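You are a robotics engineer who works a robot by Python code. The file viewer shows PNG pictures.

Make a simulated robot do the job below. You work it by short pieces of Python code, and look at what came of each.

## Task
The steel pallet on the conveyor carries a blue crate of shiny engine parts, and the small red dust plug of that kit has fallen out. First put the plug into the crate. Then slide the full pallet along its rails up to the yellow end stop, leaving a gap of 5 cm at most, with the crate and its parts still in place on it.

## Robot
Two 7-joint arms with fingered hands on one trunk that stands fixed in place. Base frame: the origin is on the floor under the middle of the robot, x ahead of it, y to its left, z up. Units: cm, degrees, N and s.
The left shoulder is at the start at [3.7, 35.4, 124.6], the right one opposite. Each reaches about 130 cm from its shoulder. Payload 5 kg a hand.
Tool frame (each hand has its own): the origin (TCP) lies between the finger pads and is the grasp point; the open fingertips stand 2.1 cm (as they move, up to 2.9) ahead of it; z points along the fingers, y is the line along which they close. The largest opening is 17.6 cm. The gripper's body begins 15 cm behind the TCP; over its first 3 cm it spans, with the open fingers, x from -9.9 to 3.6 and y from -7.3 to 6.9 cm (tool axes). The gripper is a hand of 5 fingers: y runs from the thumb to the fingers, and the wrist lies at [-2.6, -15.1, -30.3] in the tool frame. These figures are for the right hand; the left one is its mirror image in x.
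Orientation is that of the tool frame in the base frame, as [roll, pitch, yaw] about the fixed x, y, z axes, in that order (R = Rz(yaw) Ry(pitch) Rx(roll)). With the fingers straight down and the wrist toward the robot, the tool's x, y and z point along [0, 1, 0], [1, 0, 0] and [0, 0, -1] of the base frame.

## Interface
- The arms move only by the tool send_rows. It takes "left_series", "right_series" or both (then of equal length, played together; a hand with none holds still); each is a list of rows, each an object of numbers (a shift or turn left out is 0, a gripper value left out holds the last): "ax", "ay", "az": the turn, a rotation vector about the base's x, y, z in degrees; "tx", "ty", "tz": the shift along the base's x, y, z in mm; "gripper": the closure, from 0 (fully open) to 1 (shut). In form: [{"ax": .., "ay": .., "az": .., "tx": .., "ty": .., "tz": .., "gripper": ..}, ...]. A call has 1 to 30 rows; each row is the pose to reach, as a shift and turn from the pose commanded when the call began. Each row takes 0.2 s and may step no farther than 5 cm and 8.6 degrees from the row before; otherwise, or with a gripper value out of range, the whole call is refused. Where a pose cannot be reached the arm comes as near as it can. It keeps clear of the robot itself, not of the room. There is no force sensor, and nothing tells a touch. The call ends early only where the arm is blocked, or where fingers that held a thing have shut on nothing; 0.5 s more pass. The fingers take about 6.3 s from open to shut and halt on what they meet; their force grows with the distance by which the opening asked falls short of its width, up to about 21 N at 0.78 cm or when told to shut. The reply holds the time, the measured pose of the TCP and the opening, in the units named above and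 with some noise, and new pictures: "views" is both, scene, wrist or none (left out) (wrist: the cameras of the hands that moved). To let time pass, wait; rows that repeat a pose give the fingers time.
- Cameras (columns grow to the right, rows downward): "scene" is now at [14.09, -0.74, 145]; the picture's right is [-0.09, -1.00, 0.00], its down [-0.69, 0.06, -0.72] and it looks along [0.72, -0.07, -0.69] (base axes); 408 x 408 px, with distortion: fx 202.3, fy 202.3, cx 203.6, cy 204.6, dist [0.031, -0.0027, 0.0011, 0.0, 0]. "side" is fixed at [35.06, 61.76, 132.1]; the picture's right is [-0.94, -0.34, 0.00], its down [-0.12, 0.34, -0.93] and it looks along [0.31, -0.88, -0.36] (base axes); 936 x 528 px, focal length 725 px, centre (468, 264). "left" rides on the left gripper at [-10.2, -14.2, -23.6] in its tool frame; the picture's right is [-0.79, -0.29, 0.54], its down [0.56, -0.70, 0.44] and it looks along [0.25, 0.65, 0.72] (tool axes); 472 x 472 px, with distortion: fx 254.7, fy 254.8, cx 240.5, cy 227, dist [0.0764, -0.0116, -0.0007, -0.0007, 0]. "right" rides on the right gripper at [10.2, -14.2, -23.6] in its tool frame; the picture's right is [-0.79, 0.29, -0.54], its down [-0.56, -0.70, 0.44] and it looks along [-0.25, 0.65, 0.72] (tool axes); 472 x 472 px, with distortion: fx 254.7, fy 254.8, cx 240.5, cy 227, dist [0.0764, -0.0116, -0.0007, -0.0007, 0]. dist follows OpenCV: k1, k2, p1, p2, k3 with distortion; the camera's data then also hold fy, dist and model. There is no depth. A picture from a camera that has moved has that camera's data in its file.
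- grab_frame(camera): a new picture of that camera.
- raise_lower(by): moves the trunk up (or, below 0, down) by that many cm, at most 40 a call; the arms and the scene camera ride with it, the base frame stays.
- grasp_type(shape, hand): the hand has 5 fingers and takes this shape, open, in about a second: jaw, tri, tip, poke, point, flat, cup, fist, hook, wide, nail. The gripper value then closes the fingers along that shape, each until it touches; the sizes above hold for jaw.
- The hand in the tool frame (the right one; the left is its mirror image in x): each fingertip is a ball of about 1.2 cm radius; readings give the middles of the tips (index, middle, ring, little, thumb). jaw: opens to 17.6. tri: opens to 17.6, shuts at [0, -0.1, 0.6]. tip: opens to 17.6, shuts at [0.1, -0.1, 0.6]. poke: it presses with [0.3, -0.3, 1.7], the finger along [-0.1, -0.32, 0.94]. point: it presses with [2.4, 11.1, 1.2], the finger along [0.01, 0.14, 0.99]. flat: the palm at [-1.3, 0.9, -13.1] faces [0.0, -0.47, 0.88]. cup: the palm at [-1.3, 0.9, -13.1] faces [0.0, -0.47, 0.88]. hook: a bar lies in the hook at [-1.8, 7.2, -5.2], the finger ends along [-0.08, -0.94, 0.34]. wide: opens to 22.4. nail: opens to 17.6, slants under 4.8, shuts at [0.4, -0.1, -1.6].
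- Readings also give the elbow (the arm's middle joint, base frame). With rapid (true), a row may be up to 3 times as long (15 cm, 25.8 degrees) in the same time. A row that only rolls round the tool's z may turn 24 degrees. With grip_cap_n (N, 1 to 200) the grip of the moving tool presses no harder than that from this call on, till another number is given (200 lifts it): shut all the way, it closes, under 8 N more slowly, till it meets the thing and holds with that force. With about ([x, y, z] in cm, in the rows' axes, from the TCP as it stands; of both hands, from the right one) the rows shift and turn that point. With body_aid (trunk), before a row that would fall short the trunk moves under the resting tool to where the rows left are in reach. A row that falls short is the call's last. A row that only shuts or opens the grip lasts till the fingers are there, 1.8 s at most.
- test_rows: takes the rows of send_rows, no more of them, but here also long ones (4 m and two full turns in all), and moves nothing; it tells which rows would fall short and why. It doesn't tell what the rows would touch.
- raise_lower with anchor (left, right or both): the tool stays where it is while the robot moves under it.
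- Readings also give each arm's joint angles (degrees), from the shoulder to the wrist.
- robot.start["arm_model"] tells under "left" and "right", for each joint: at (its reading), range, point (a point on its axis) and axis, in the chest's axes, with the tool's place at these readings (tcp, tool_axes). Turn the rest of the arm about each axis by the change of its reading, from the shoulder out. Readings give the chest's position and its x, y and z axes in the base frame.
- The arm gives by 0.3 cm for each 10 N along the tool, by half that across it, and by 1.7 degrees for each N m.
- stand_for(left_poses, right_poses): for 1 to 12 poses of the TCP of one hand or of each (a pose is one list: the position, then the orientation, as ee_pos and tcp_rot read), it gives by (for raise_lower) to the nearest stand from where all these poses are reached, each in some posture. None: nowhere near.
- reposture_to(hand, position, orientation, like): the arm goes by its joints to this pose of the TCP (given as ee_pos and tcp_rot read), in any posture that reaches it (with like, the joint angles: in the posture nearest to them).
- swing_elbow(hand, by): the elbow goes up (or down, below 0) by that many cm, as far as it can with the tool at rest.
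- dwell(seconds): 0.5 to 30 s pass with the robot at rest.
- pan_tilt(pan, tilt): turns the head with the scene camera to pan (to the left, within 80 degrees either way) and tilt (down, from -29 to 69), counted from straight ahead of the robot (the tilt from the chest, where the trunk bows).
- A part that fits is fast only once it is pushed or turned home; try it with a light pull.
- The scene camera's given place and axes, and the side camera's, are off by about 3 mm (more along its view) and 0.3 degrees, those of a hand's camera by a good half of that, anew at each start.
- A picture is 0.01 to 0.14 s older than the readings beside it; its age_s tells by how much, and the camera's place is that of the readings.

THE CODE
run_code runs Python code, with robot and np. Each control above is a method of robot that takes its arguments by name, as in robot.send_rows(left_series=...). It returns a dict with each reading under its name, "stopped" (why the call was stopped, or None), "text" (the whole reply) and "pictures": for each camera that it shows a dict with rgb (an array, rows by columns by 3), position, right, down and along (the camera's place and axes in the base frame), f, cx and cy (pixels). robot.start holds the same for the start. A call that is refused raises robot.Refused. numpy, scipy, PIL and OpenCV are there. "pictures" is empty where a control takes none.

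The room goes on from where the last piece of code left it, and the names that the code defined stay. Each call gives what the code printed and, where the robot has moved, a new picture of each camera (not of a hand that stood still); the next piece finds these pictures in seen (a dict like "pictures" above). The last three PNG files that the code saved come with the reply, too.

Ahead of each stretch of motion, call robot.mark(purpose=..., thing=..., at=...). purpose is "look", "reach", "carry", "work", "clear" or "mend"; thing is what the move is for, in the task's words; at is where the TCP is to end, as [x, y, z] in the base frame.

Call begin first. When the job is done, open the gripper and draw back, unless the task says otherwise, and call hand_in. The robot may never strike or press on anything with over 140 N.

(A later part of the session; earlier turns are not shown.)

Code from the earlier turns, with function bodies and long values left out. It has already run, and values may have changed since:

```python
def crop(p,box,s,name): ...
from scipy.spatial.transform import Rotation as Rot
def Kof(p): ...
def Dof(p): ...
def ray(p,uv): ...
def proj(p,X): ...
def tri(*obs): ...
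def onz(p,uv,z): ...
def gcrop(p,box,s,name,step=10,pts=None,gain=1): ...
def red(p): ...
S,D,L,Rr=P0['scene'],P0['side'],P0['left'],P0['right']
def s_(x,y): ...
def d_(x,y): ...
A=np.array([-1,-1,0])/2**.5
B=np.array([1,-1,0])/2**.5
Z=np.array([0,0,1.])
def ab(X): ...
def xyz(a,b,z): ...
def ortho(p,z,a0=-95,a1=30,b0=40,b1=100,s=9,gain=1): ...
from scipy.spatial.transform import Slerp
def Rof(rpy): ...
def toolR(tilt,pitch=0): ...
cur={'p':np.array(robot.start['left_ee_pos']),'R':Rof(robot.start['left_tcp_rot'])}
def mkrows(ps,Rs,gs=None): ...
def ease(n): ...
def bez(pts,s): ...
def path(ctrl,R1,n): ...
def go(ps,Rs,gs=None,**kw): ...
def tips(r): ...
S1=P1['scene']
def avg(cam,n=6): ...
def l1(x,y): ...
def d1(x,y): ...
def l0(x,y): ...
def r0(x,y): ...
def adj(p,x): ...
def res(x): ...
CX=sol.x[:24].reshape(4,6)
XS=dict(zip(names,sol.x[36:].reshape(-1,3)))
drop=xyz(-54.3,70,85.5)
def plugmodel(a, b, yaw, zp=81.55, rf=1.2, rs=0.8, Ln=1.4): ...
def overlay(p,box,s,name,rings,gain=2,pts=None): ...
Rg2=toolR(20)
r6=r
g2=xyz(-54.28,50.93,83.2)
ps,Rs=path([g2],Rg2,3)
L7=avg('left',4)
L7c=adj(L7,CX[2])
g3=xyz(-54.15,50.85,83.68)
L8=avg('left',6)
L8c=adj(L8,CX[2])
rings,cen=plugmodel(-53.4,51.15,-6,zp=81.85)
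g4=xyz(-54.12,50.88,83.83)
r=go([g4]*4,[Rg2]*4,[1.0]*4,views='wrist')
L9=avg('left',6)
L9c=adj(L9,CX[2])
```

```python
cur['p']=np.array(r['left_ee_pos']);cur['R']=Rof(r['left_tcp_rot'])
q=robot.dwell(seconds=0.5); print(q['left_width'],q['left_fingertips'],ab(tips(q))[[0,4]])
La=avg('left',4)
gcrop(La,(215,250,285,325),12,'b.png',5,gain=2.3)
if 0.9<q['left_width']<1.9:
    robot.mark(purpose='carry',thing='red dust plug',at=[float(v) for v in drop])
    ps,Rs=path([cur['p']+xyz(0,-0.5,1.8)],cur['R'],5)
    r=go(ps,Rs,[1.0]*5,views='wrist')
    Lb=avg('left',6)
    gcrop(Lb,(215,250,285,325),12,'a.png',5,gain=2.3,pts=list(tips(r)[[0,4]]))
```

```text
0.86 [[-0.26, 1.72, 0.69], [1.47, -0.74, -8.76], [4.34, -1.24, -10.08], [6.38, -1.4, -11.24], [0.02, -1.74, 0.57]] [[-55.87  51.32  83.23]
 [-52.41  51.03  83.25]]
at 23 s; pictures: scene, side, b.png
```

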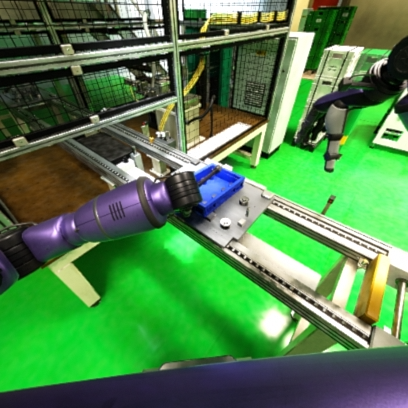

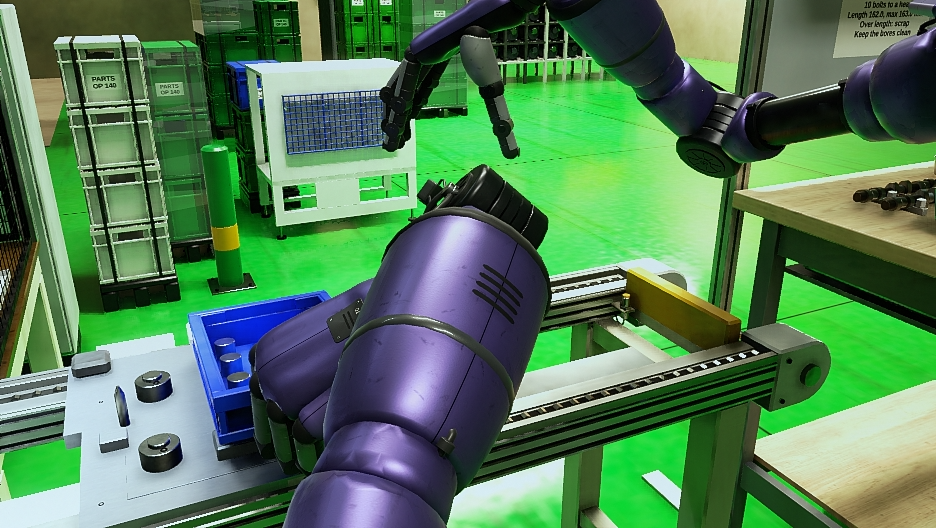

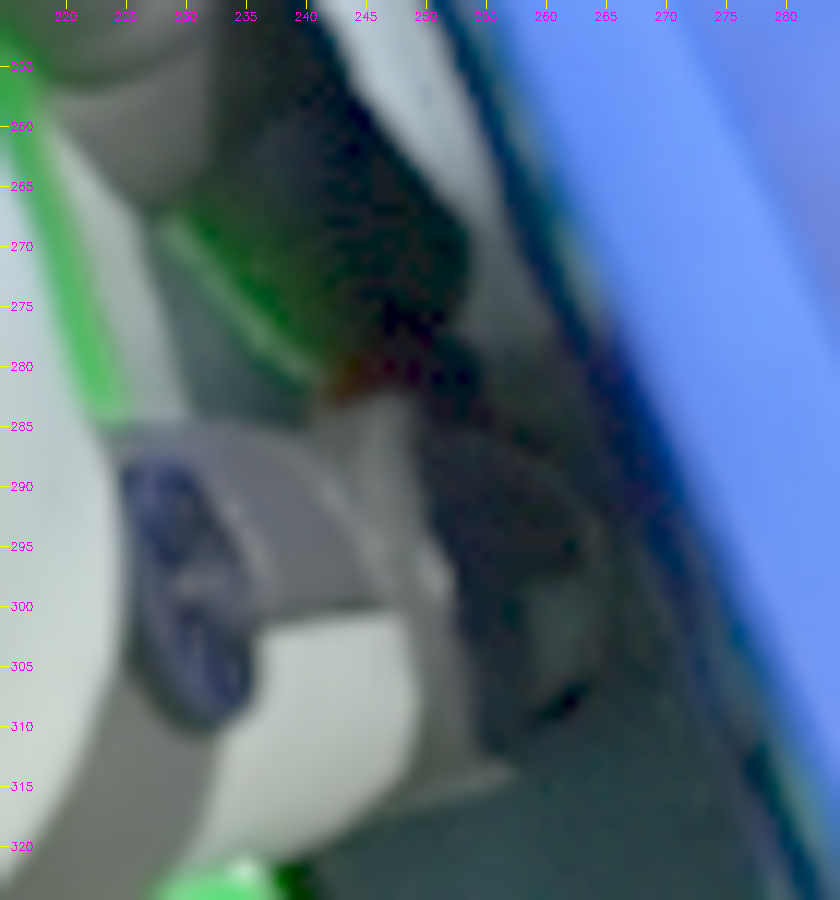

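```python
robot.mark(purpose='carry',thing='red dust plug',at=[float(v) for v in drop])
ps,Rs=path([cur['p']+xyz(0,-0.3,1.4)],cur['R'],5)
r=go(ps,Rs,[1.0]*5,views='wrist')
Lb=avg('left',6)
gcrop(Lb,(215,250,285,325),12,'a.png',5,gain=2.3,pts=list(tips(r)[[0,4]]))
gcrop(avg('scene'),(160,190,210,235),16,'b.png',5,gain=1.6,pts=list(tips(r)[[0,4]]))
```

```text
stopped None
time: 24.8
left_ee_pos: [74.03, 2.59, 85.31]
left_tcp_rot: [-179.9, 20.2, 135.3]
left_width: 0.91
left_shape: tip
left_fingertips: [[-0.1, 1.75, 0.71], [1.57, -0.38, -10.13], [4.38, -0.84, -11.33], [6.58, -0.87, -12.45], [0.0, -1.77, 0.5]]
left_joint angles: [63.0, 14.9, -71.0, 110.6, 19.3, -114.7, 121.0]
left_elbow: [46.49, 44.85, 100.14]
right_ee_pos: [76.26, -46.01, 108.22]
right_tcp_rot: [-179.9, 0.1, 90.0]
right_width: 17.56
right_shape: jaw
right_fingertips: [[1.09, 9.91, 0.66], [-1.82, 10.08, 0.73], [-4.81, 10.14, -0.11], [-7.49, 9.83, -3.19], [-0.06, -10.08, 0.36]]
right_joint angles: [60.1, 48.0, -24.1, 113.3, 52.9, -104.7, 34.1]
right_elbow: [34.32, -71.53, 107.95]
left joints allow a turn about the tool's z of: [110.0, -40.0]
trunk travel left (down, up): [-40.4, 39.7]
chest position: [3.4, 0.04, 124.59]
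chest axes: [[0.9966, 0.0, -0.0824], [0.0, 1.0, 0.0001], [0.0824, -0.0001, 0.9966]]
head pan, tilt: [-5.2, 43.0]
ab [-54.18  50.52  85.31] cmd [-54.11  50.54  85.2 ]
tips ab [[-55.93, 50.85, 84.68], [-53.79, 45.55, 94.28], [-53.32, 42.5, 94.43], [-53.28, 40.05, 94.72], [-52.41, 50.7, 84.84]]
at 25 s; pictures: scene, left, side, a.png, b.png
```

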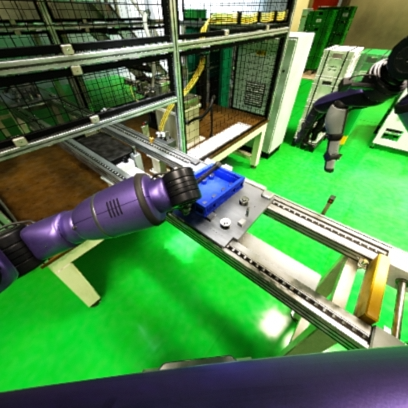

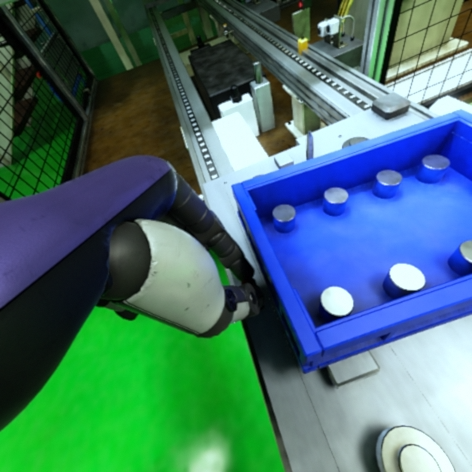

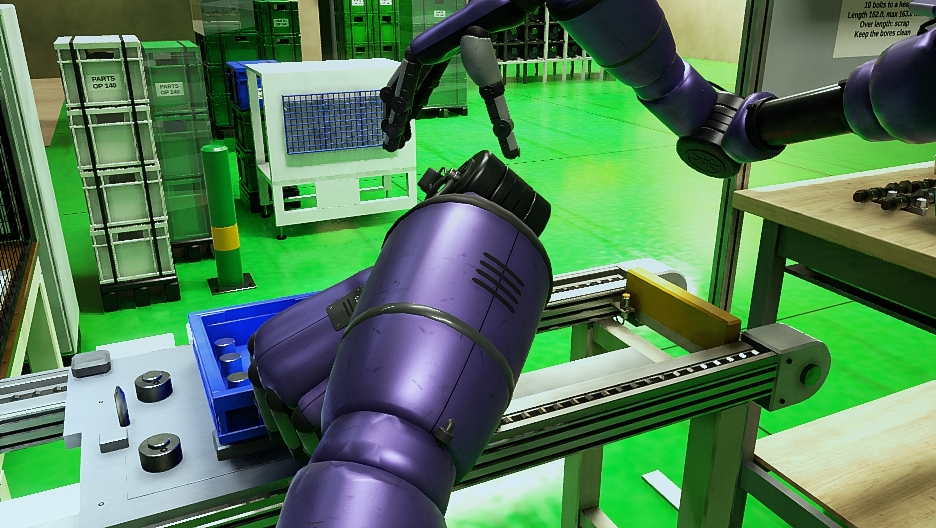

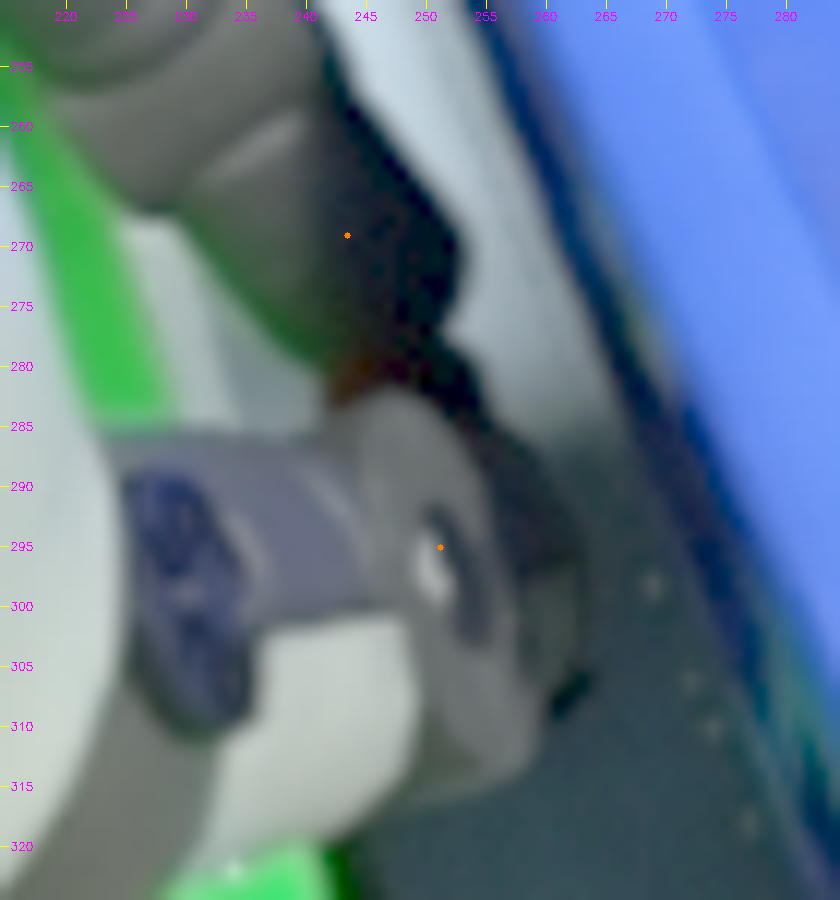

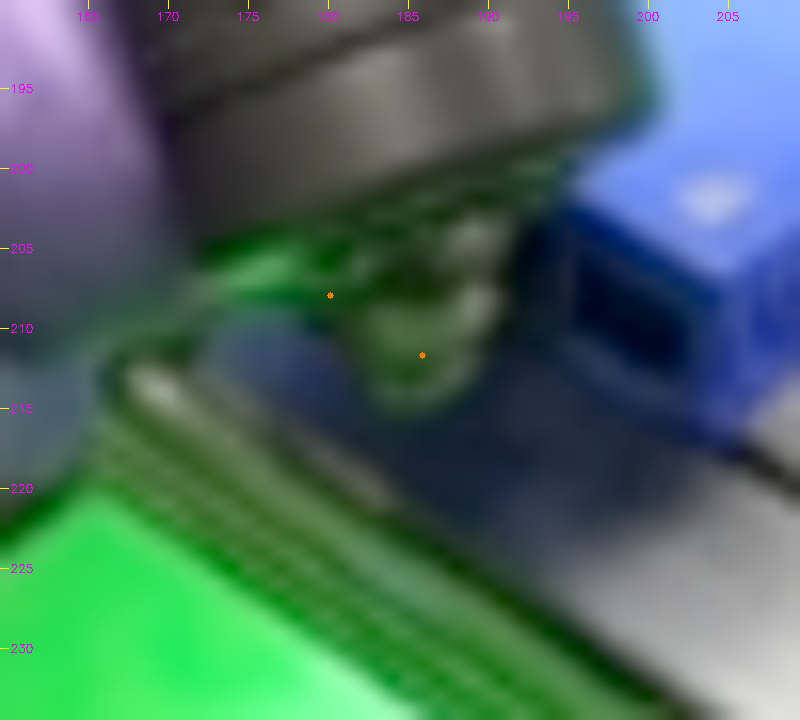

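```python
Dc=adj(D,CX[1])
def ontool(p,uv,rr,x):
    o,d=ray(p,uv); o=o+0.37*Z;R=Rof(rr['left_tcp_rot']); o=R.inv().apply(o-rr['left_ee_pos']); d=R.inv().apply(d)
    return (o+d*(x-o[0])/d[0]).round(1)
print(ontool(Dc,(272,446),r6,3.2),ontool(Dc,(297,464),r6,5.8),ontool(Dc,(253,424),r6,0.2))
gcrop(seen['side'],(200,340,350,500),6,'c.png',gain=2,pts=list(tips(r)))
from scipy.interpolate import PchipInterpolator
def spline(way,R1,n,t0=0,t1=1):
    W=np.array([cur['p']]+list(way)); d=np.r_[0,np.cumsum(np.linalg.norm(np.diff(W,axis=0),axis=1))]; d/=d[-1]
    Wab=np.stack([W@A,W@B,W@Z],1); f=PchipInterpolator(d,Wab); s=np.minimum(ease(n),1)
    sl=Slerp([0,1],Rot.concatenate([cur['R'],R1]))
    return [xyz(*f(k)) for k in s],[sl(float(np.clip((k-t0)/(t1-t0),0,1))) for k in s]
for tilt,pit in [(20,0),(12,0),(12,-6)]:
    ps,Rs=spline([xyz(-54.2,50,91),xyz(-54.2,52,95.5),xyz(-54.2,58,97),xyz(-54.2,66,94.5),xyz(-54.2,68.2,90),xyz(-54.2,68.2,86.6)],toolR(tilt,pit),20,0.3,0.9)
    print(tilt,pit,robot.test_rows(left_series=mkrows(ps,Rs))['text'])
```

```text
[ 3.2  5.4 -6.3] [ 5.8  3.5 -5.9] [ 0.2  6.6 -6.7]
20 0 every row is in reach
left fingertips at the last pose, as now bent (base frame): [[88.1, -8.8, 86.0], [82.8, -6.7, 95.7], [80.3, -4.7, 95.8], [78.6, -3.2, 96.0], [85.5, -11.2, 86.2]]
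12 0 every row is in reach
left fingertips at the last pose, as now bent (base frame): [[88.0, -8.7, 86.0], [83.7, -7.6, 96.3], [81.3, -5.7, 96.9], [79.6, -4.2, 97.4], [85.4, -11.1, 86.1]]
12 -6 every row is in reach
left fingertips at the last pose, as now bent (base frame): [[88.0, -8.7, 86.1], [83.0, -8.3, 96.2], [80.5, -6.5, 96.7], [78.7, -5.1, 97.2], [85.5, -11.1, 86.0]]
at 25 s; pictures: scene, side, c.png
```

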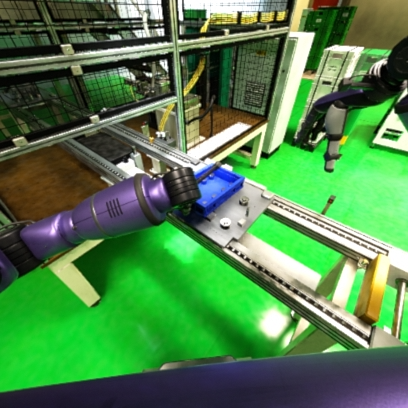

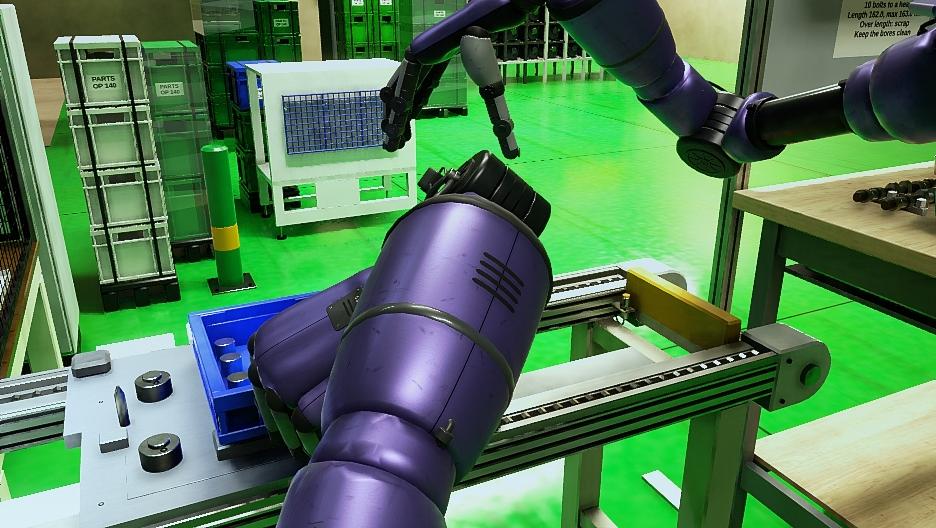

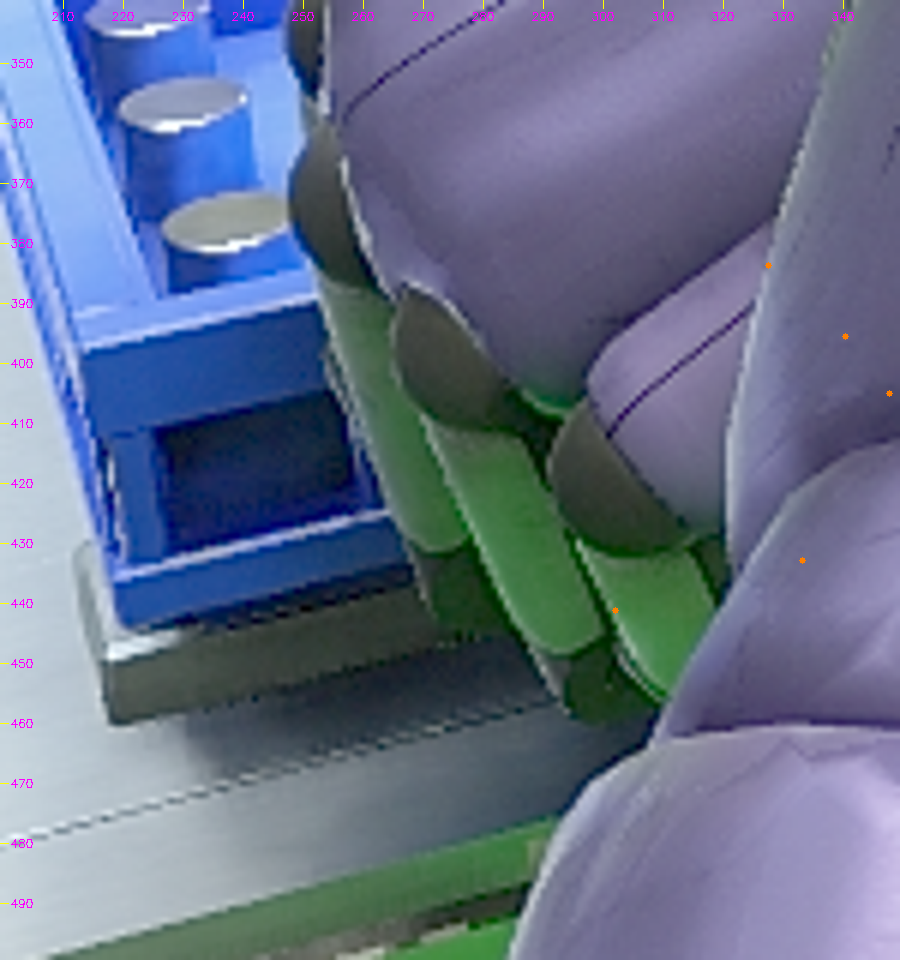

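```python
drop=xyz(-54.35,69.5,86.3)
robot.mark(purpose='carry',thing='red dust plug',at=[float(v) for v in drop])
ps,Rs=spline([xyz(-54.2,50,91),xyz(-54.2,52,95.3),xyz(-54.25,58,96.5),xyz(-54.3,66.5,94.2),xyz(-54.35,69.3,90),drop],toolR(12),24,0.3,0.9)
print(ab(np.array(ps))[:,1:].tolist())
print(robot.test_rows(left_series=mkrows(ps,Rs))['text'])
r=go(ps,Rs,[1.0]*len(ps),views='both')
gcrop(avg('left',3),(180,200,340,360),6,'a.png',gain=1.8,pts=list(tips(r)[[0,4]]))
gcrop(r['pictures']['side'],(170,250,420,470),4.5,'b.png',gain=1.3,pts=list(tips(r)[[0,4]]))
```

```text
[[50.49, 85.38], [50.37, 85.9], [50.23, 86.72], [50.1, 87.8], [50.02, 89.09], [50.0, 90.55], [50.19, 92.26], [51.01, 94.19], [52.16, 95.39], [53.91, 95.98], [56.2, 96.39], [58.43, 96.49], [60.64, 96.25], [62.85, 95.73], [64.83, 95.03], [66.41, 94.25], [67.73, 93.12], [68.78, 91.58], [69.28, 90.12], [69.4, 88.9], [69.46, 87.84], [69.49, 87.01], [69.5, 86.48], [69.5, 86.3]]
every row is in reach
left fingertips at the last pose, as now bent (base frame): [[89.0, -9.6, 85.7], [84.8, -8.4, 96.0], [82.3, -6.5, 96.6], [80.6, -5.0, 97.1], [86.5, -11.9, 85.8]]
stopped None
time: 29.8
left_ee_pos: [87.65, -10.56, 86.31]
left_tcp_rot: [-179.8, 12.0, 134.8]
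left_width: 0.91
left_shape: tip
left_fingertips: [[-0.1, 1.75, 0.71], [1.57, -0.38, -10.13], [4.38, -0.84, -11.33], [6.58, -0.87, -12.45], [0.0, -1.77, 0.5]]
left_joint angles: [87.2, -3.9, -90.6, 70.1, 45.4, -96.3, 121.8]
left_elbow: [53.04, 28.31, 118.56]
right_ee_pos: [76.24, -46.01, 108.24]
right_tcp_rot: [-179.9, 0.1, 90.0]
right_width: 17.56
right_shape: jaw
right_fingertips: [[1.09, 9.91, 0.66], [-1.82, 10.08, 0.73], [-4.81, 10.14, -0.11], [-7.49, 9.83, -3.19], [-0.06, -10.08, 0.36]]
right_joint angles: [60.0, 48.0, -24.1, 113.3, 52.9, -104.7, 34.1]
right_elbow: [33.9, -71.21, 107.99]
left joints allow a turn about the tool's z of: [100.0, -40.0]
trunk travel left (down, up): [-40.4, 39.7]
chest position: [3.38, 0.03, 124.63]
chest axes: [[0.9966, 0.0, -0.0821], [0.0, 1.0, 0.0001], [0.0821, -0.0001, 0.9966]]
head pan, tilt: [-5.2, 43.0]
ab [-54.51  69.44  86.31] cmd [-54.35  69.5   86.3 ]
tips ab [[-56.26, 69.7, 85.63], [-54.18, 65.8, 95.89], [-53.73, 62.8, 96.48], [-53.72, 60.42, 97.12], [-52.74, 69.54, 85.83]]
Traceback (most recent call last):
  File "code23", line 9, in <module>
    gcrop(r['pictures']['side'],(170,250,420,470),4.5,'b.png',gain=1.3,pts=list(tips(r)[[0,4]]))
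          ~~~~~~~~~~~~~^^^^^^^^
KeyError: 'side'
at 30 s; pictures: scene, left, side, a.png
```

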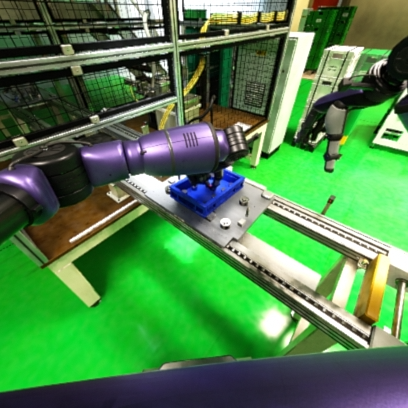

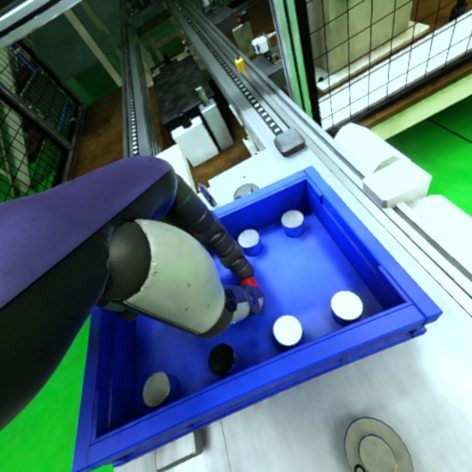

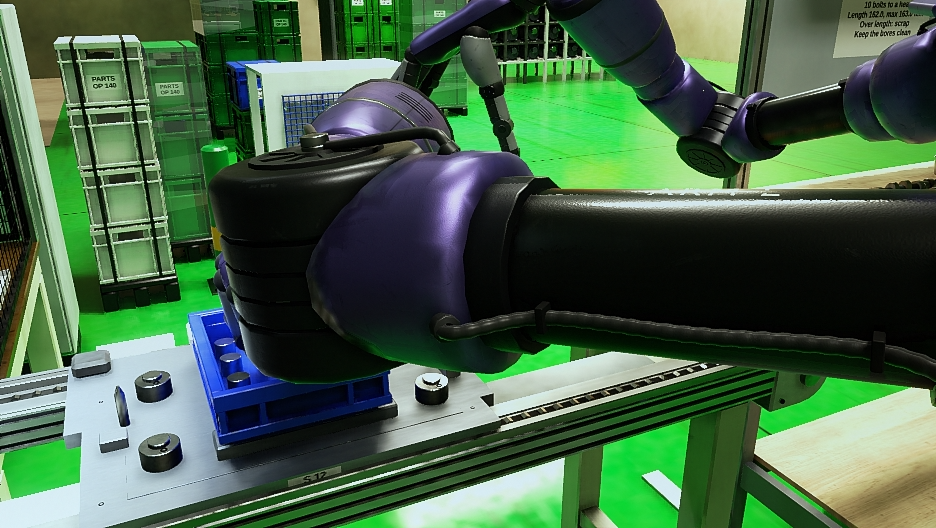

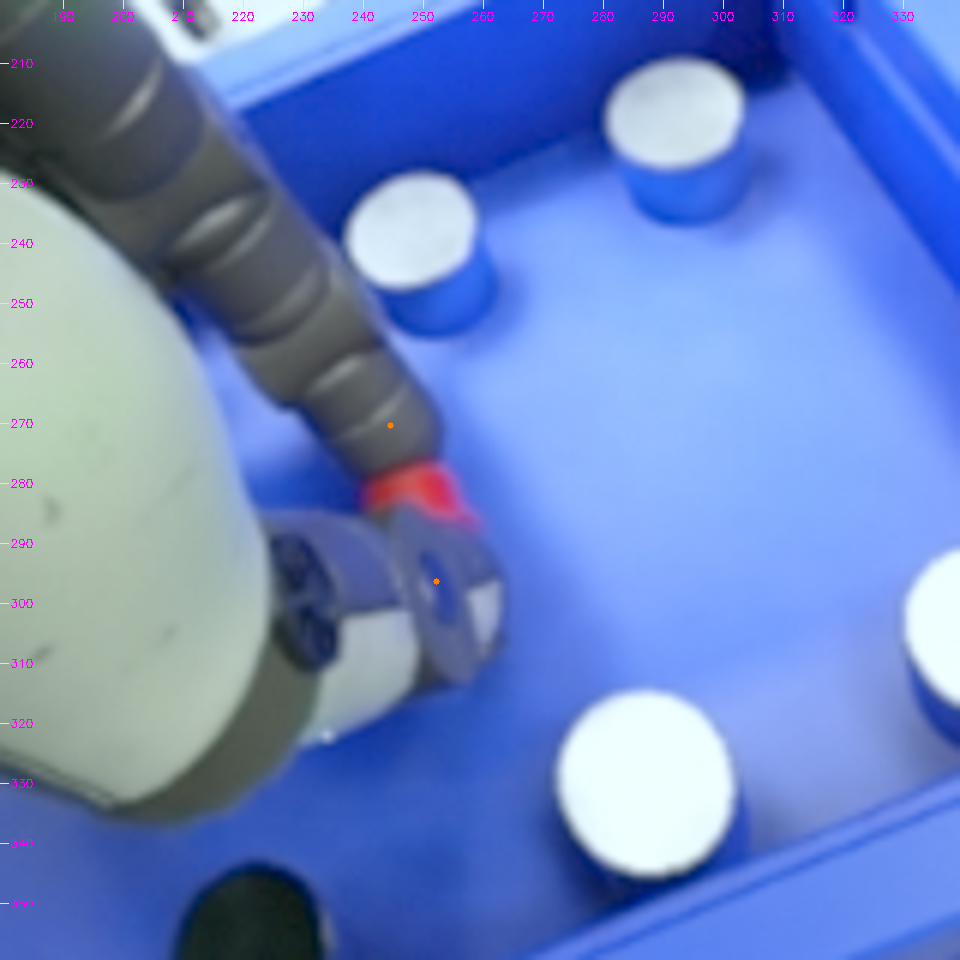

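```python
Lc=seen['left']; rc=r
gcrop(S1,(0,0,300,200),4,'a.png')
gcrop(L,(100,0,400,250),4,'b.png')
gcrop(Rr,(0,0,330,200),3.6,'c.png')
for nm,uv in [('L1',(292,218)),('L2',(248.3,238)),('R2',(287,330))]:
    print(nm,ab(onz(adj(Lc,CX[2]),uv,XS[nm][2])),ab(onz(Lc,uv,XS[nm][2]+.37)),ab(XS[nm]))
```

```text
L1 [-60.35  77.92  85.31] [-60.03  77.72  85.68] [-60.18  77.73  85.31]
L2 [-60.25  71.84  85.84] [-59.91  71.7   86.21] [-60.18  71.7   85.84]
R2 [-48.2   71.81  85.91] [-47.96  71.68  86.28] [-48.27  71.68  85.91]
at 30 s; pictures: a.png, b.png, c.png
```

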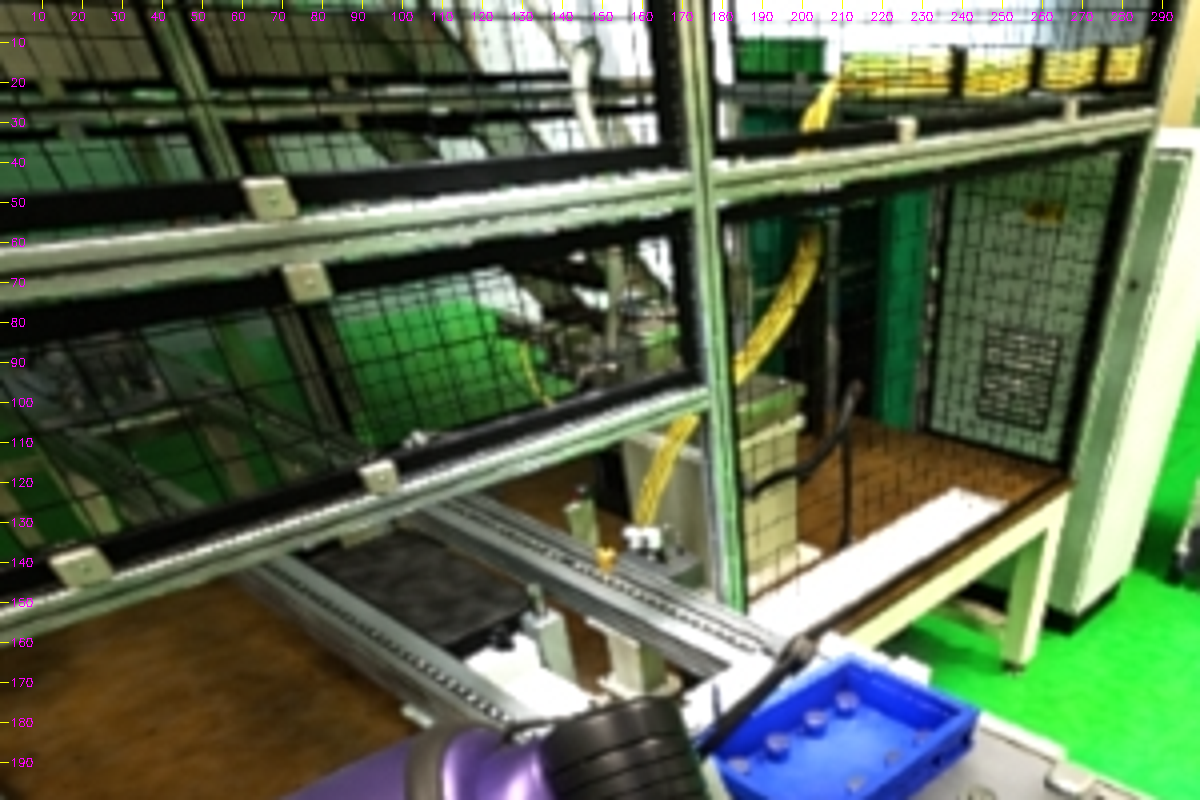

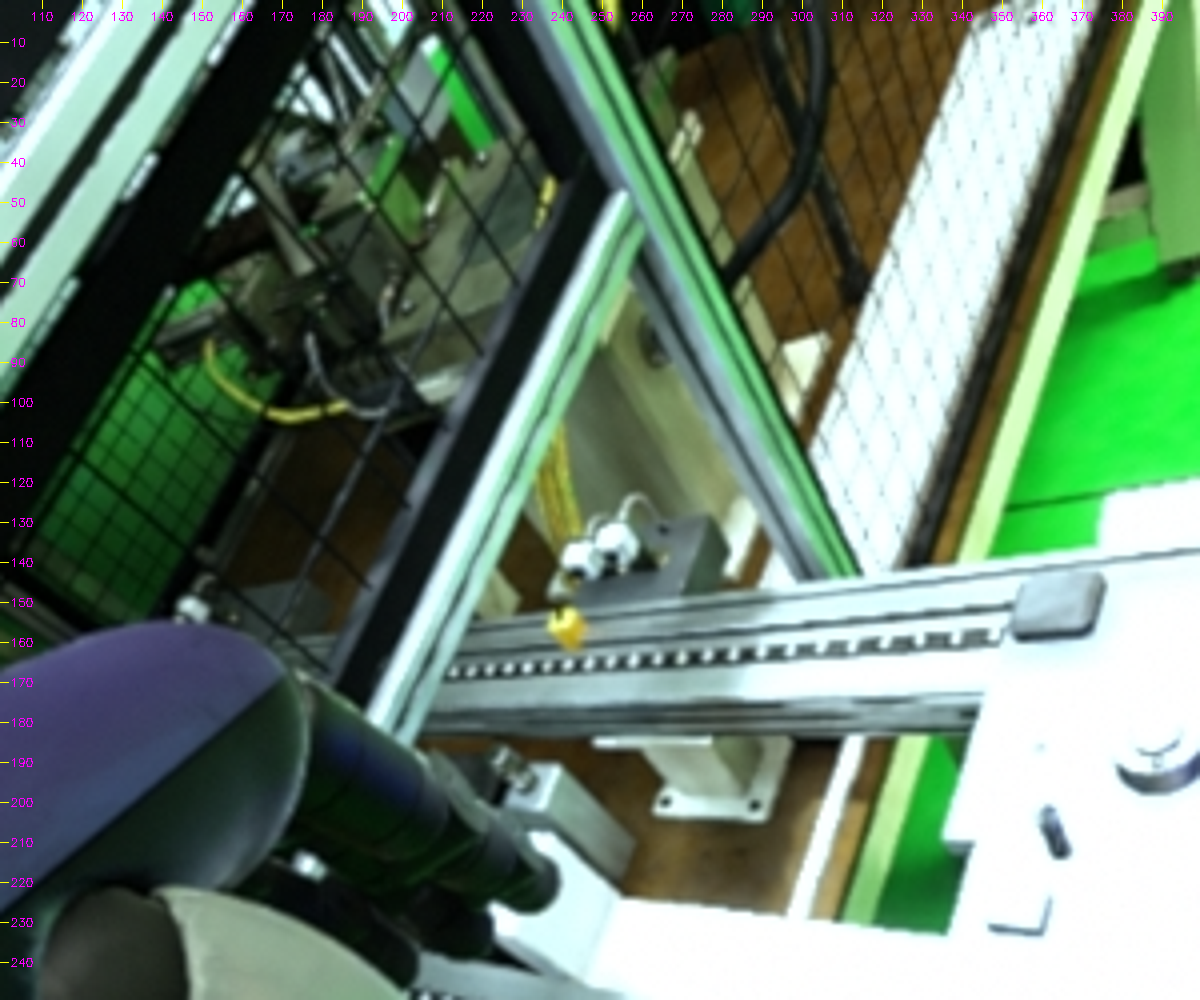

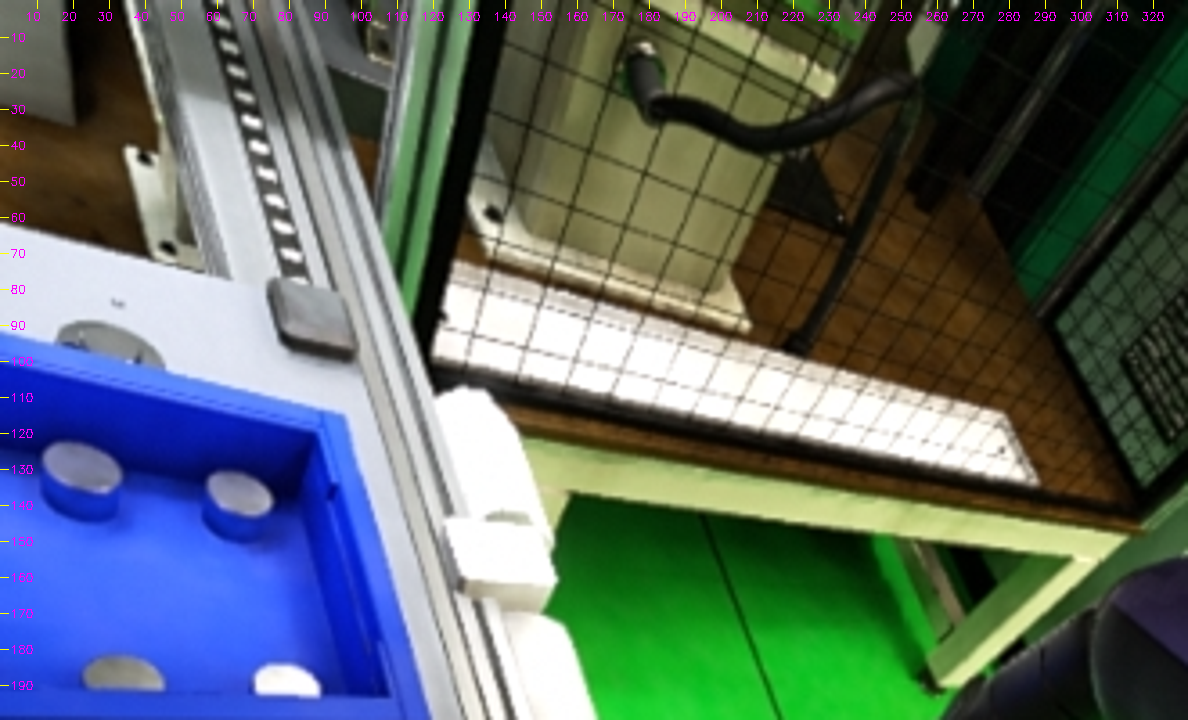

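```python
t=tri((S,(176.5,99)),(L,(259,53))); print('cage beam',ab(t[0]),t[1])
up=xyz(-54.4,68.5,96)
robot.mark(purpose='clear',thing='red dust plug',at=[float(v) for v in up])
ps,Rs=path([up],toolR(12),8)
r=go([cur['p']]+ps,[cur['R']]+Rs,[0.83]*9,views='both')
gcrop(avg('left',3),(130,170,430,450),3.5,'a.png',gain=1.2,pts=list(tips(r)[[0,4]]))
```

```text
cage beam [-97.41  92.87 109.66] [0.1, 0.1]
stopped None
time: 33.1
left_ee_pos: [87.05, -9.95, 96.05]
left_tcp_rot: [-179.8, 12.0, 134.8]
left_width: 3.37
left_shape: tip
left_fingertips: [[-1.01, 2.59, 0.68], [2.33, -0.64, -8.25], [4.27, -1.19, -9.71], [6.26, -1.41, -10.79], [0.0, -2.91, 0.56]]
left_joint angles: [92.5, -2.6, -86.2, 73.3, 48.9, -101.8, 119.5]
left_elbow: [53.38, 29.43, 123.51]
right_ee_pos: [76.25, -46.0, 108.22]
right_tcp_rot: [-179.9, 0.0, 90.0]
right_width: 17.56
right_shape: jaw
right_fingertips: [[1.09, 9.91, 0.66], [-1.82, 10.08, 0.73], [-4.81, 10.14, -0.11], [-7.49, 9.83, -3.19], [-0.06, -10.08, 0.36]]
right_joint angles: [60.0, 48.0, -24.1, 113.3, 52.9, -104.7, 34.1]
right_elbow: [34.28, -71.56, 108.19]
left joints allow a turn about the tool's z of: [170.0, -50.0]
trunk travel left (down, up): [-40.4, 39.7]
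chest position: [3.4, 0.04, 124.6]
chest axes: [[0.9966, 0.0, -0.0824], [0.0, 1.0, 0.0001], [0.0824, -0.0001, 0.9966]]
head pan, tilt: [-5.2, 43.0]
ab [-54.52  68.59  96.05] cmd [-54.4  68.5  96. ]
tips ab [[-57.1, 69.73, 95.59], [-53.92, 64.59, 103.64], [-53.38, 62.39, 104.66], [-53.17, 60.22, 105.31], [-51.61, 68.69, 95.51]]
at 33 s; pictures: scene, left, side, a.png
```

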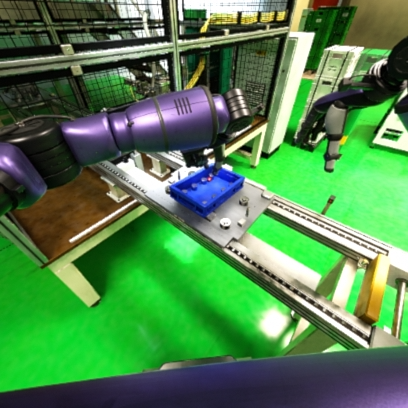

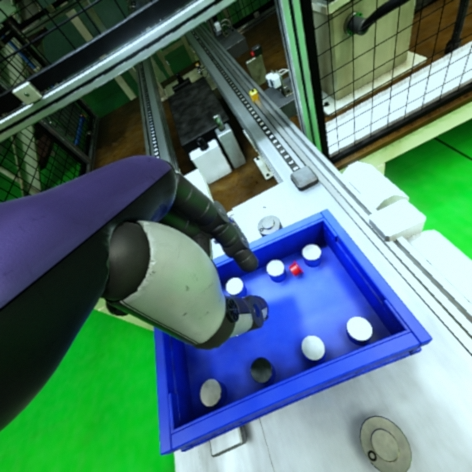

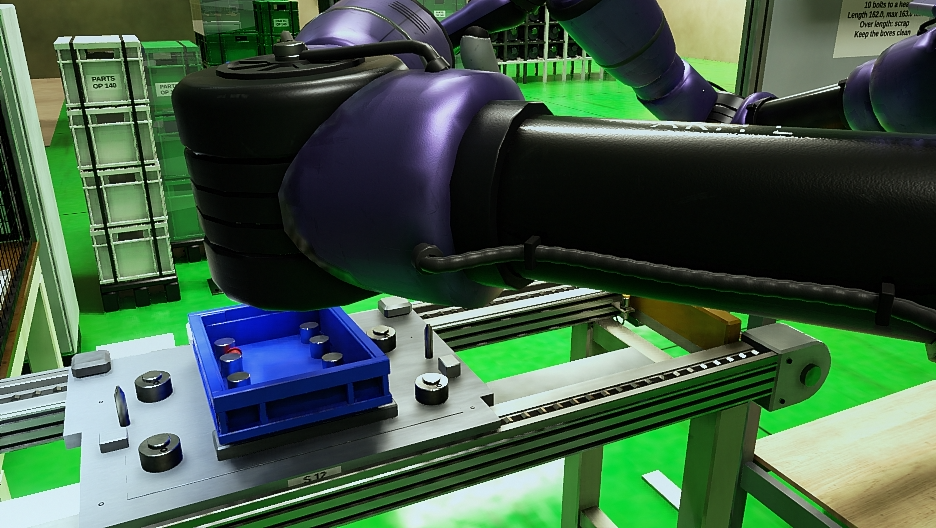

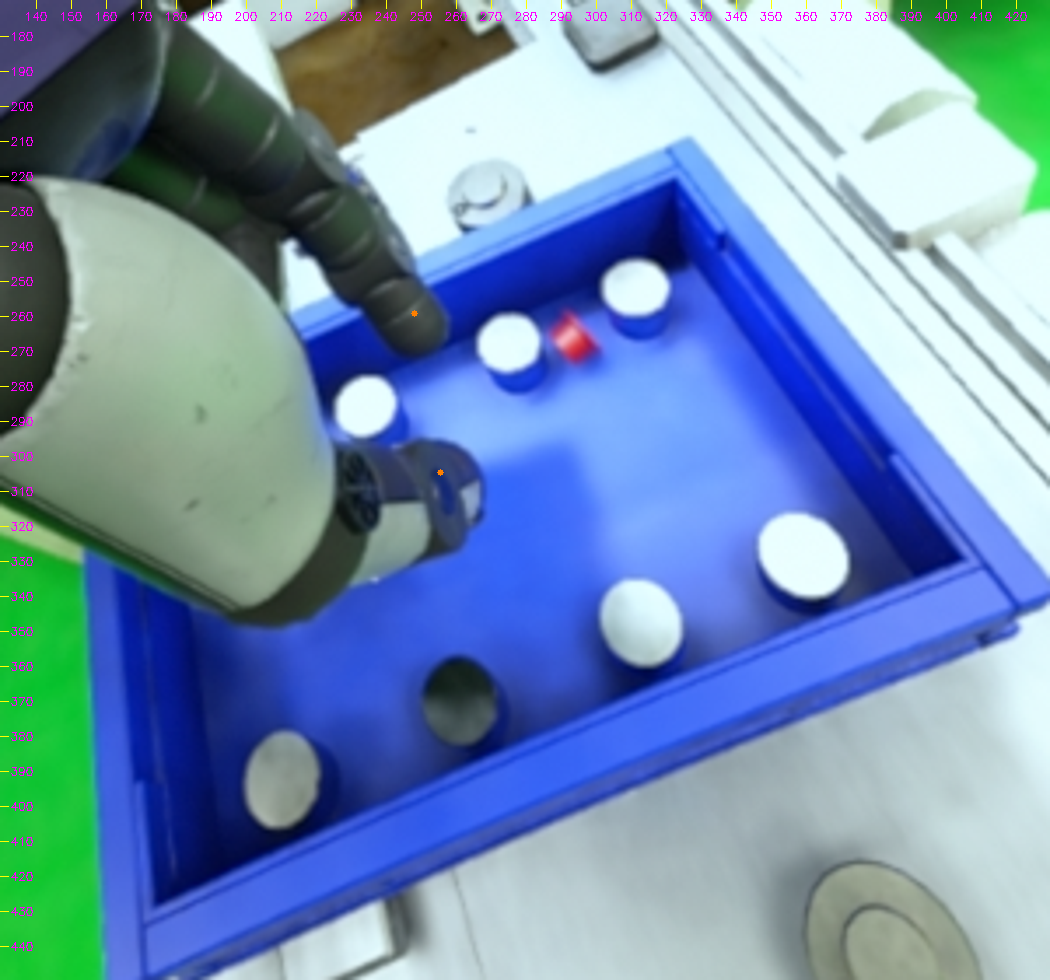

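```python
robot.mark(purpose='reach',thing='steel pallet',at=[float(v) for v in xyz(-76,75,79.2)])
r=robot.grasp_type(shape='hook',hand='left'); print(r['text']); print(ab(tips(r)))
```

```text
time: 35.2
left_ee_pos: [87.06, -9.91, 96.09]
left_tcp_rot: [-179.8, 12.0, 134.9]
left_width: 4.0
left_shape: hook
left_fingertips: [[-1.57, 5.84, -2.8], [1.82, 6.88, -1.5], [4.96, 5.93, -2.43], [8.29, 4.34, -4.86], [-8.48, 8.64, -7.33]]
left_joint angles: [92.5, -2.5, -86.1, 73.3, 48.9, -101.9, 119.4]
left_elbow: [53.38, 29.43, 123.51]
right_ee_pos: [76.26, -46.01, 108.23]
right_tcp_rot: [-179.9, 0.0, 90.0]
right_width: 17.56
right_shape: jaw
right_fingertips: [[1.09, 9.91, 0.66], [-1.82, 10.08, 0.73], [-4.81, 10.14, -0.11], [-7.49, 9.83, -3.19], [-0.06, -10.08, 0.36]]
right_joint angles: [60.0, 48.0, -24.1, 113.3, 52.9, -104.7, 34.1]
right_elbow: [34.28, -71.56, 108.19]
trunk travel left (down, up): [-40.4, 39.7]
chest position: [3.4, 0.03, 124.6]
chest axes: [[0.9966, 0.0, -0.0824], [0.0, 1.0, 0.0002], [0.0824, -0.0002, 0.9966]]
head pan, tilt: [-5.2, 43.0]
[[-60.4   69.54  99.14]
 [-61.44  66.49  97.16]
 [-60.5   63.23  97.42]
 [-58.93  59.46  99.11]
 [-63.21  75.36 104.99]]
at 35 s; pictures: scene, left, side
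```

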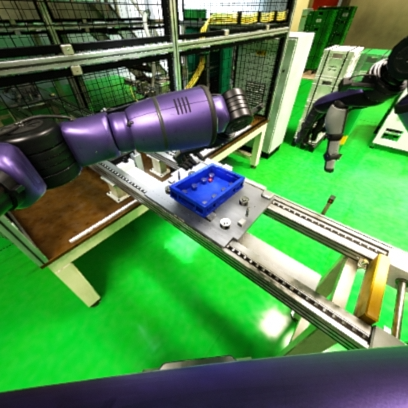

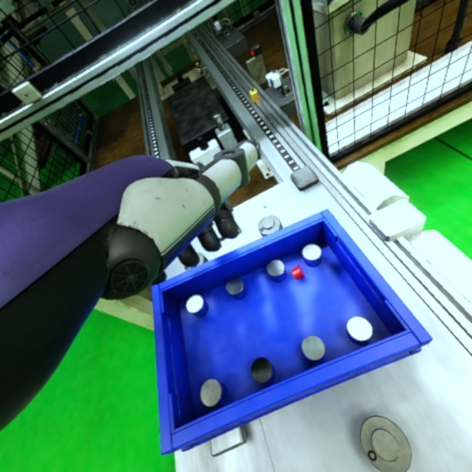

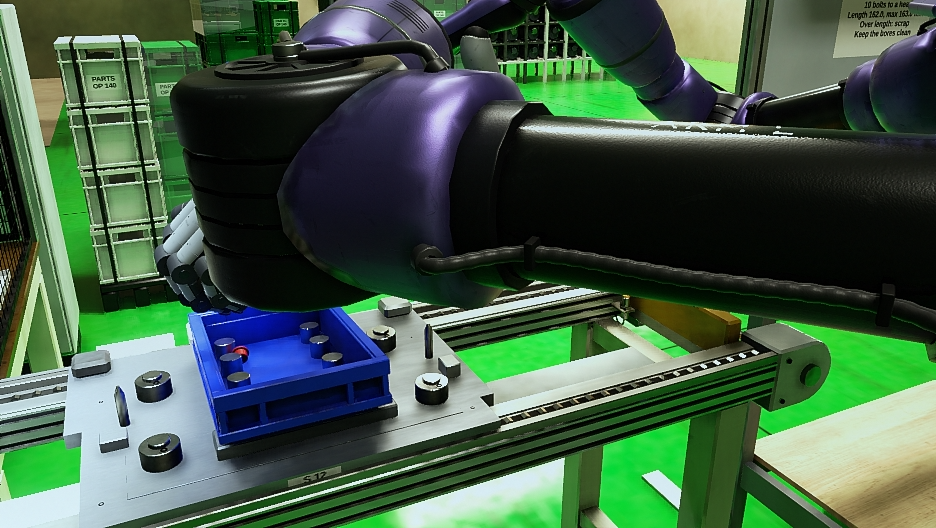

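```python
curL=cur; curR={'p':np.array([76.24,-45.85,108.24]),'R':Rof([180,0,90])}
hookL=np.array(r['left_fingertips']); hookR=hookL*[-1,1,1]
def hookpose(hk,R,a,b,z):
    w=R.apply(hk); m=(w[0]+w[2])/2
    return xyz(a,b,z)-m
for side,hk,c,tl in [('left',hookL,curL,-2),('right',hookR,curR,2)]:
  for pit in [-8,-15,-20]:
    cur=c; R=toolR(tl,pit)
    ps=[hookpose(hk,R,a,73.4,z) for a,z in [(-70,97),(-83.5,90),(-83.5,81.2),(-72,81.2),(-62,81.2),(-52,81.2),(-46,81.2),(-41,81.2),(-43,92)]]
    print(side,pit,robot.test_rows(**{side+'_series':mkrows(ps,[R]*len(ps))})['text'])
cur=curL
```

```text
left -8 left hand would fall short: row 1, 2, 3, 4, 5, 6, 7, 8, 9 (row 1: joint 2 at its end (1 is at the shoulder); short by 1.3 cm and 2.0 degrees; no clear posture reaches the last pose from here; it does with the tool turned by [-21.0, -21.0, -4.0] degrees about the base axes; with body_aid the robot looks for a place from which the rows are in reach)
left fingertips at the last pose, as now bent (base frame): [[84.6, -23.8, 92.1], [82.9, -20.5, 91.0], [80.2, -19.1, 91.9], [76.4, -18.1, 94.3], [91.2, -27.3, 96.7]]
left -15 left hand would fall short: row 1, 2, 3, 4, 5, 6, 7, 8, 9 (row 1: joint 2 at its end (1 is at the shoulder); short by 1.4 cm and 2.0 degrees; no clear posture reaches the last pose from here; it does with the tool turned by [-21.0, -20.0, -8.0] degrees about the base axes; with body_aid the robot looks for a place from which the rows are in reach)
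left fingertips at the last pose, as now bent (base frame): [[84.6, -23.9, 92.1], [83.0, -20.4, 91.2], [80.2, -19.0, 91.9], [76.3, -18.2, 94.1], [90.7, -27.7, 96.9]]
left -20 left hand would fall short: row 1, 2, 3, 4, 5, 6, 7, 8, 9 (row 1: joint 2 at its end (1 is at the shoulder); short by 1.6 cm and 3.0 degrees; no clear posture reaches the last pose from here; it does with the tool turned by [-20.0, -20.0, -10.0] degrees about the base axes; with body_aid the robot looks for a place from which the rows are in reach)
left fingertips at the last pose, as now bent (base frame): [[84.5, -23.9, 92.0], [83.0, -20.4, 91.3], [80.2, -19.0, 92.0], [76.2, -18.3, 93.9], [90.4, -28.0, 97.0]]
right -8 right hand would fall short: row 1, 2, 3, 4, 5, 6 (row 1: the arm would meet the other arm; short by 16.4 cm and 16.0 degrees; another posture of the arm reaches the last pose; with body_aid the robot looks for a place from which the rows are in reach)
right fingertips at the last pose, as now bent (base frame): [[83.5, -16.5, 89.4], [85.6, -18.6, 89.4], [87.7, -20.6, 90.2], [89.0, -23.0, 93.4], [70.3, -31.4, 86.8]]
right -15 right hand would fall short: row 1, 2, 3, 4, 5 (row 1: the arm would meet the other arm; short by 14.4 cm and 15.0 degrees; another posture of the arm reaches the last pose; with body_aid the robot looks for a place from which the rows are in reach)
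right fingertips at the last pose, as now bent (base frame): [[83.7, -16.3, 89.9], [85.8, -18.4, 89.9], [87.8, -20.5, 90.8], [88.8, -23.1, 93.9], [70.8, -31.0, 85.0]]
right -20 right hand would fall short: row 1, 2, 3 (row 1: the arm would meet the other arm; short by 11.1 cm and 11.0 degrees; another posture of the arm reaches the last pose; with body_aid the robot looks for a place from which the rows are in reach)
right fingertips at the last pose, as now bent (base frame): [[83.8, -16.2, 90.4], [85.9, -18.3, 90.4], [87.9, -20.4, 91.2], [88.7, -23.2, 94.2], [71.3, -30.5, 83.7]]
at 35 s; pictures: scene, side
```

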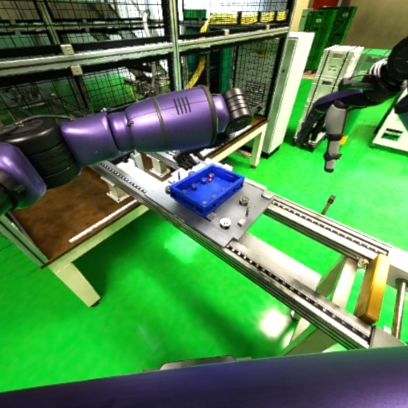

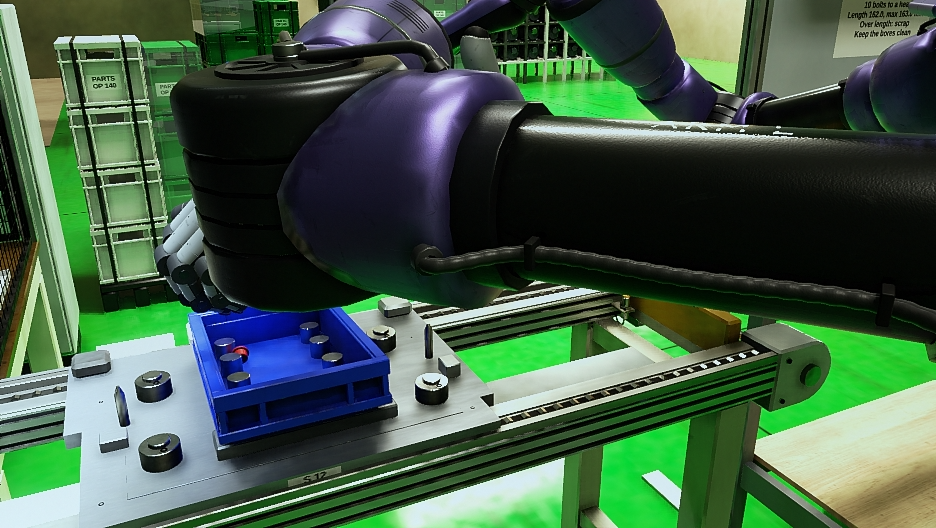

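```python
def rowsfor(c,ps,Rs,gs=None):
    global cur
    old=cur; cur=c; x=mkrows(ps,Rs,gs); cur=old; return x
Lrest=np.array([76,26,108.]); RLrest=Rof([180,0,95])*Rot.from_euler('x',-10,degrees=True)
for pit in [-8,-15,-20]:
    R=toolR(2,pit)
    ps=[curR['p']]+[hookpose(hookR,R,a,73.4,z) for a,z in [(-60,100),(-75,97),(-83.5,90),(-83.5,81.2),(-72,81.2),(-62,81.2),(-52,81.2),(-46,81.2),(-41,81.2),(-43,92),(-43,100)]]
    Rs=[curR['R']]+[R]*(len(ps)-1)
    print(pit,robot.test_rows(right_series=rowsfor(curR,ps,Rs),left_series=rowsfor(curL,[Lrest]*len(ps),[RLrest]*len(ps)))['text'])
```

```text
-8 every row is in reach
left fingertips at the last pose, as now bent (base frame): [[81.4, 24.9, 111.8], [82.3, 28.5, 110.7], [81.1, 31.4, 111.4], [78.8, 34.6, 113.6], [84.0, 18.2, 116.7]]
right fingertips at the last pose, as now bent (base frame): [[83.5, -16.5, 97.4], [85.6, -18.6, 97.4], [87.7, -20.6, 98.2], [89.0, -23.0, 101.4], [70.3, -31.4, 94.8]]
-15 every row is in reach
left fingertips at the last pose, as now bent (base frame): [[81.4, 24.9, 111.8], [82.3, 28.5, 110.7], [81.1, 31.4, 111.4], [78.8, 34.6, 113.6], [84.0, 18.2, 116.7]]
right fingertips at the last pose, as now bent (base frame): [[83.7, -16.3, 97.9], [85.8, -18.4, 97.9], [87.8, -20.5, 98.8], [88.8, -23.1, 101.9], [70.8, -31.0, 93.0]]
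-20 every row is in reach
left fingertips at the last pose, as now bent (base frame): [[81.4, 24.9, 111.8], [82.3, 28.5, 110.7], [81.1, 31.4, 111.4], [78.8, 34.6, 113.6], [84.0, 18.2, 116.7]]
right fingertips at the last pose, as now bent (base frame): [[83.8, -16.2, 98.4], [85.9, -18.3, 98.4], [87.9, -20.4, 99.2], [88.7, -23.2, 102.2], [71.3, -30.5, 91.7]]
at 35 s; pictures: scene, side
```

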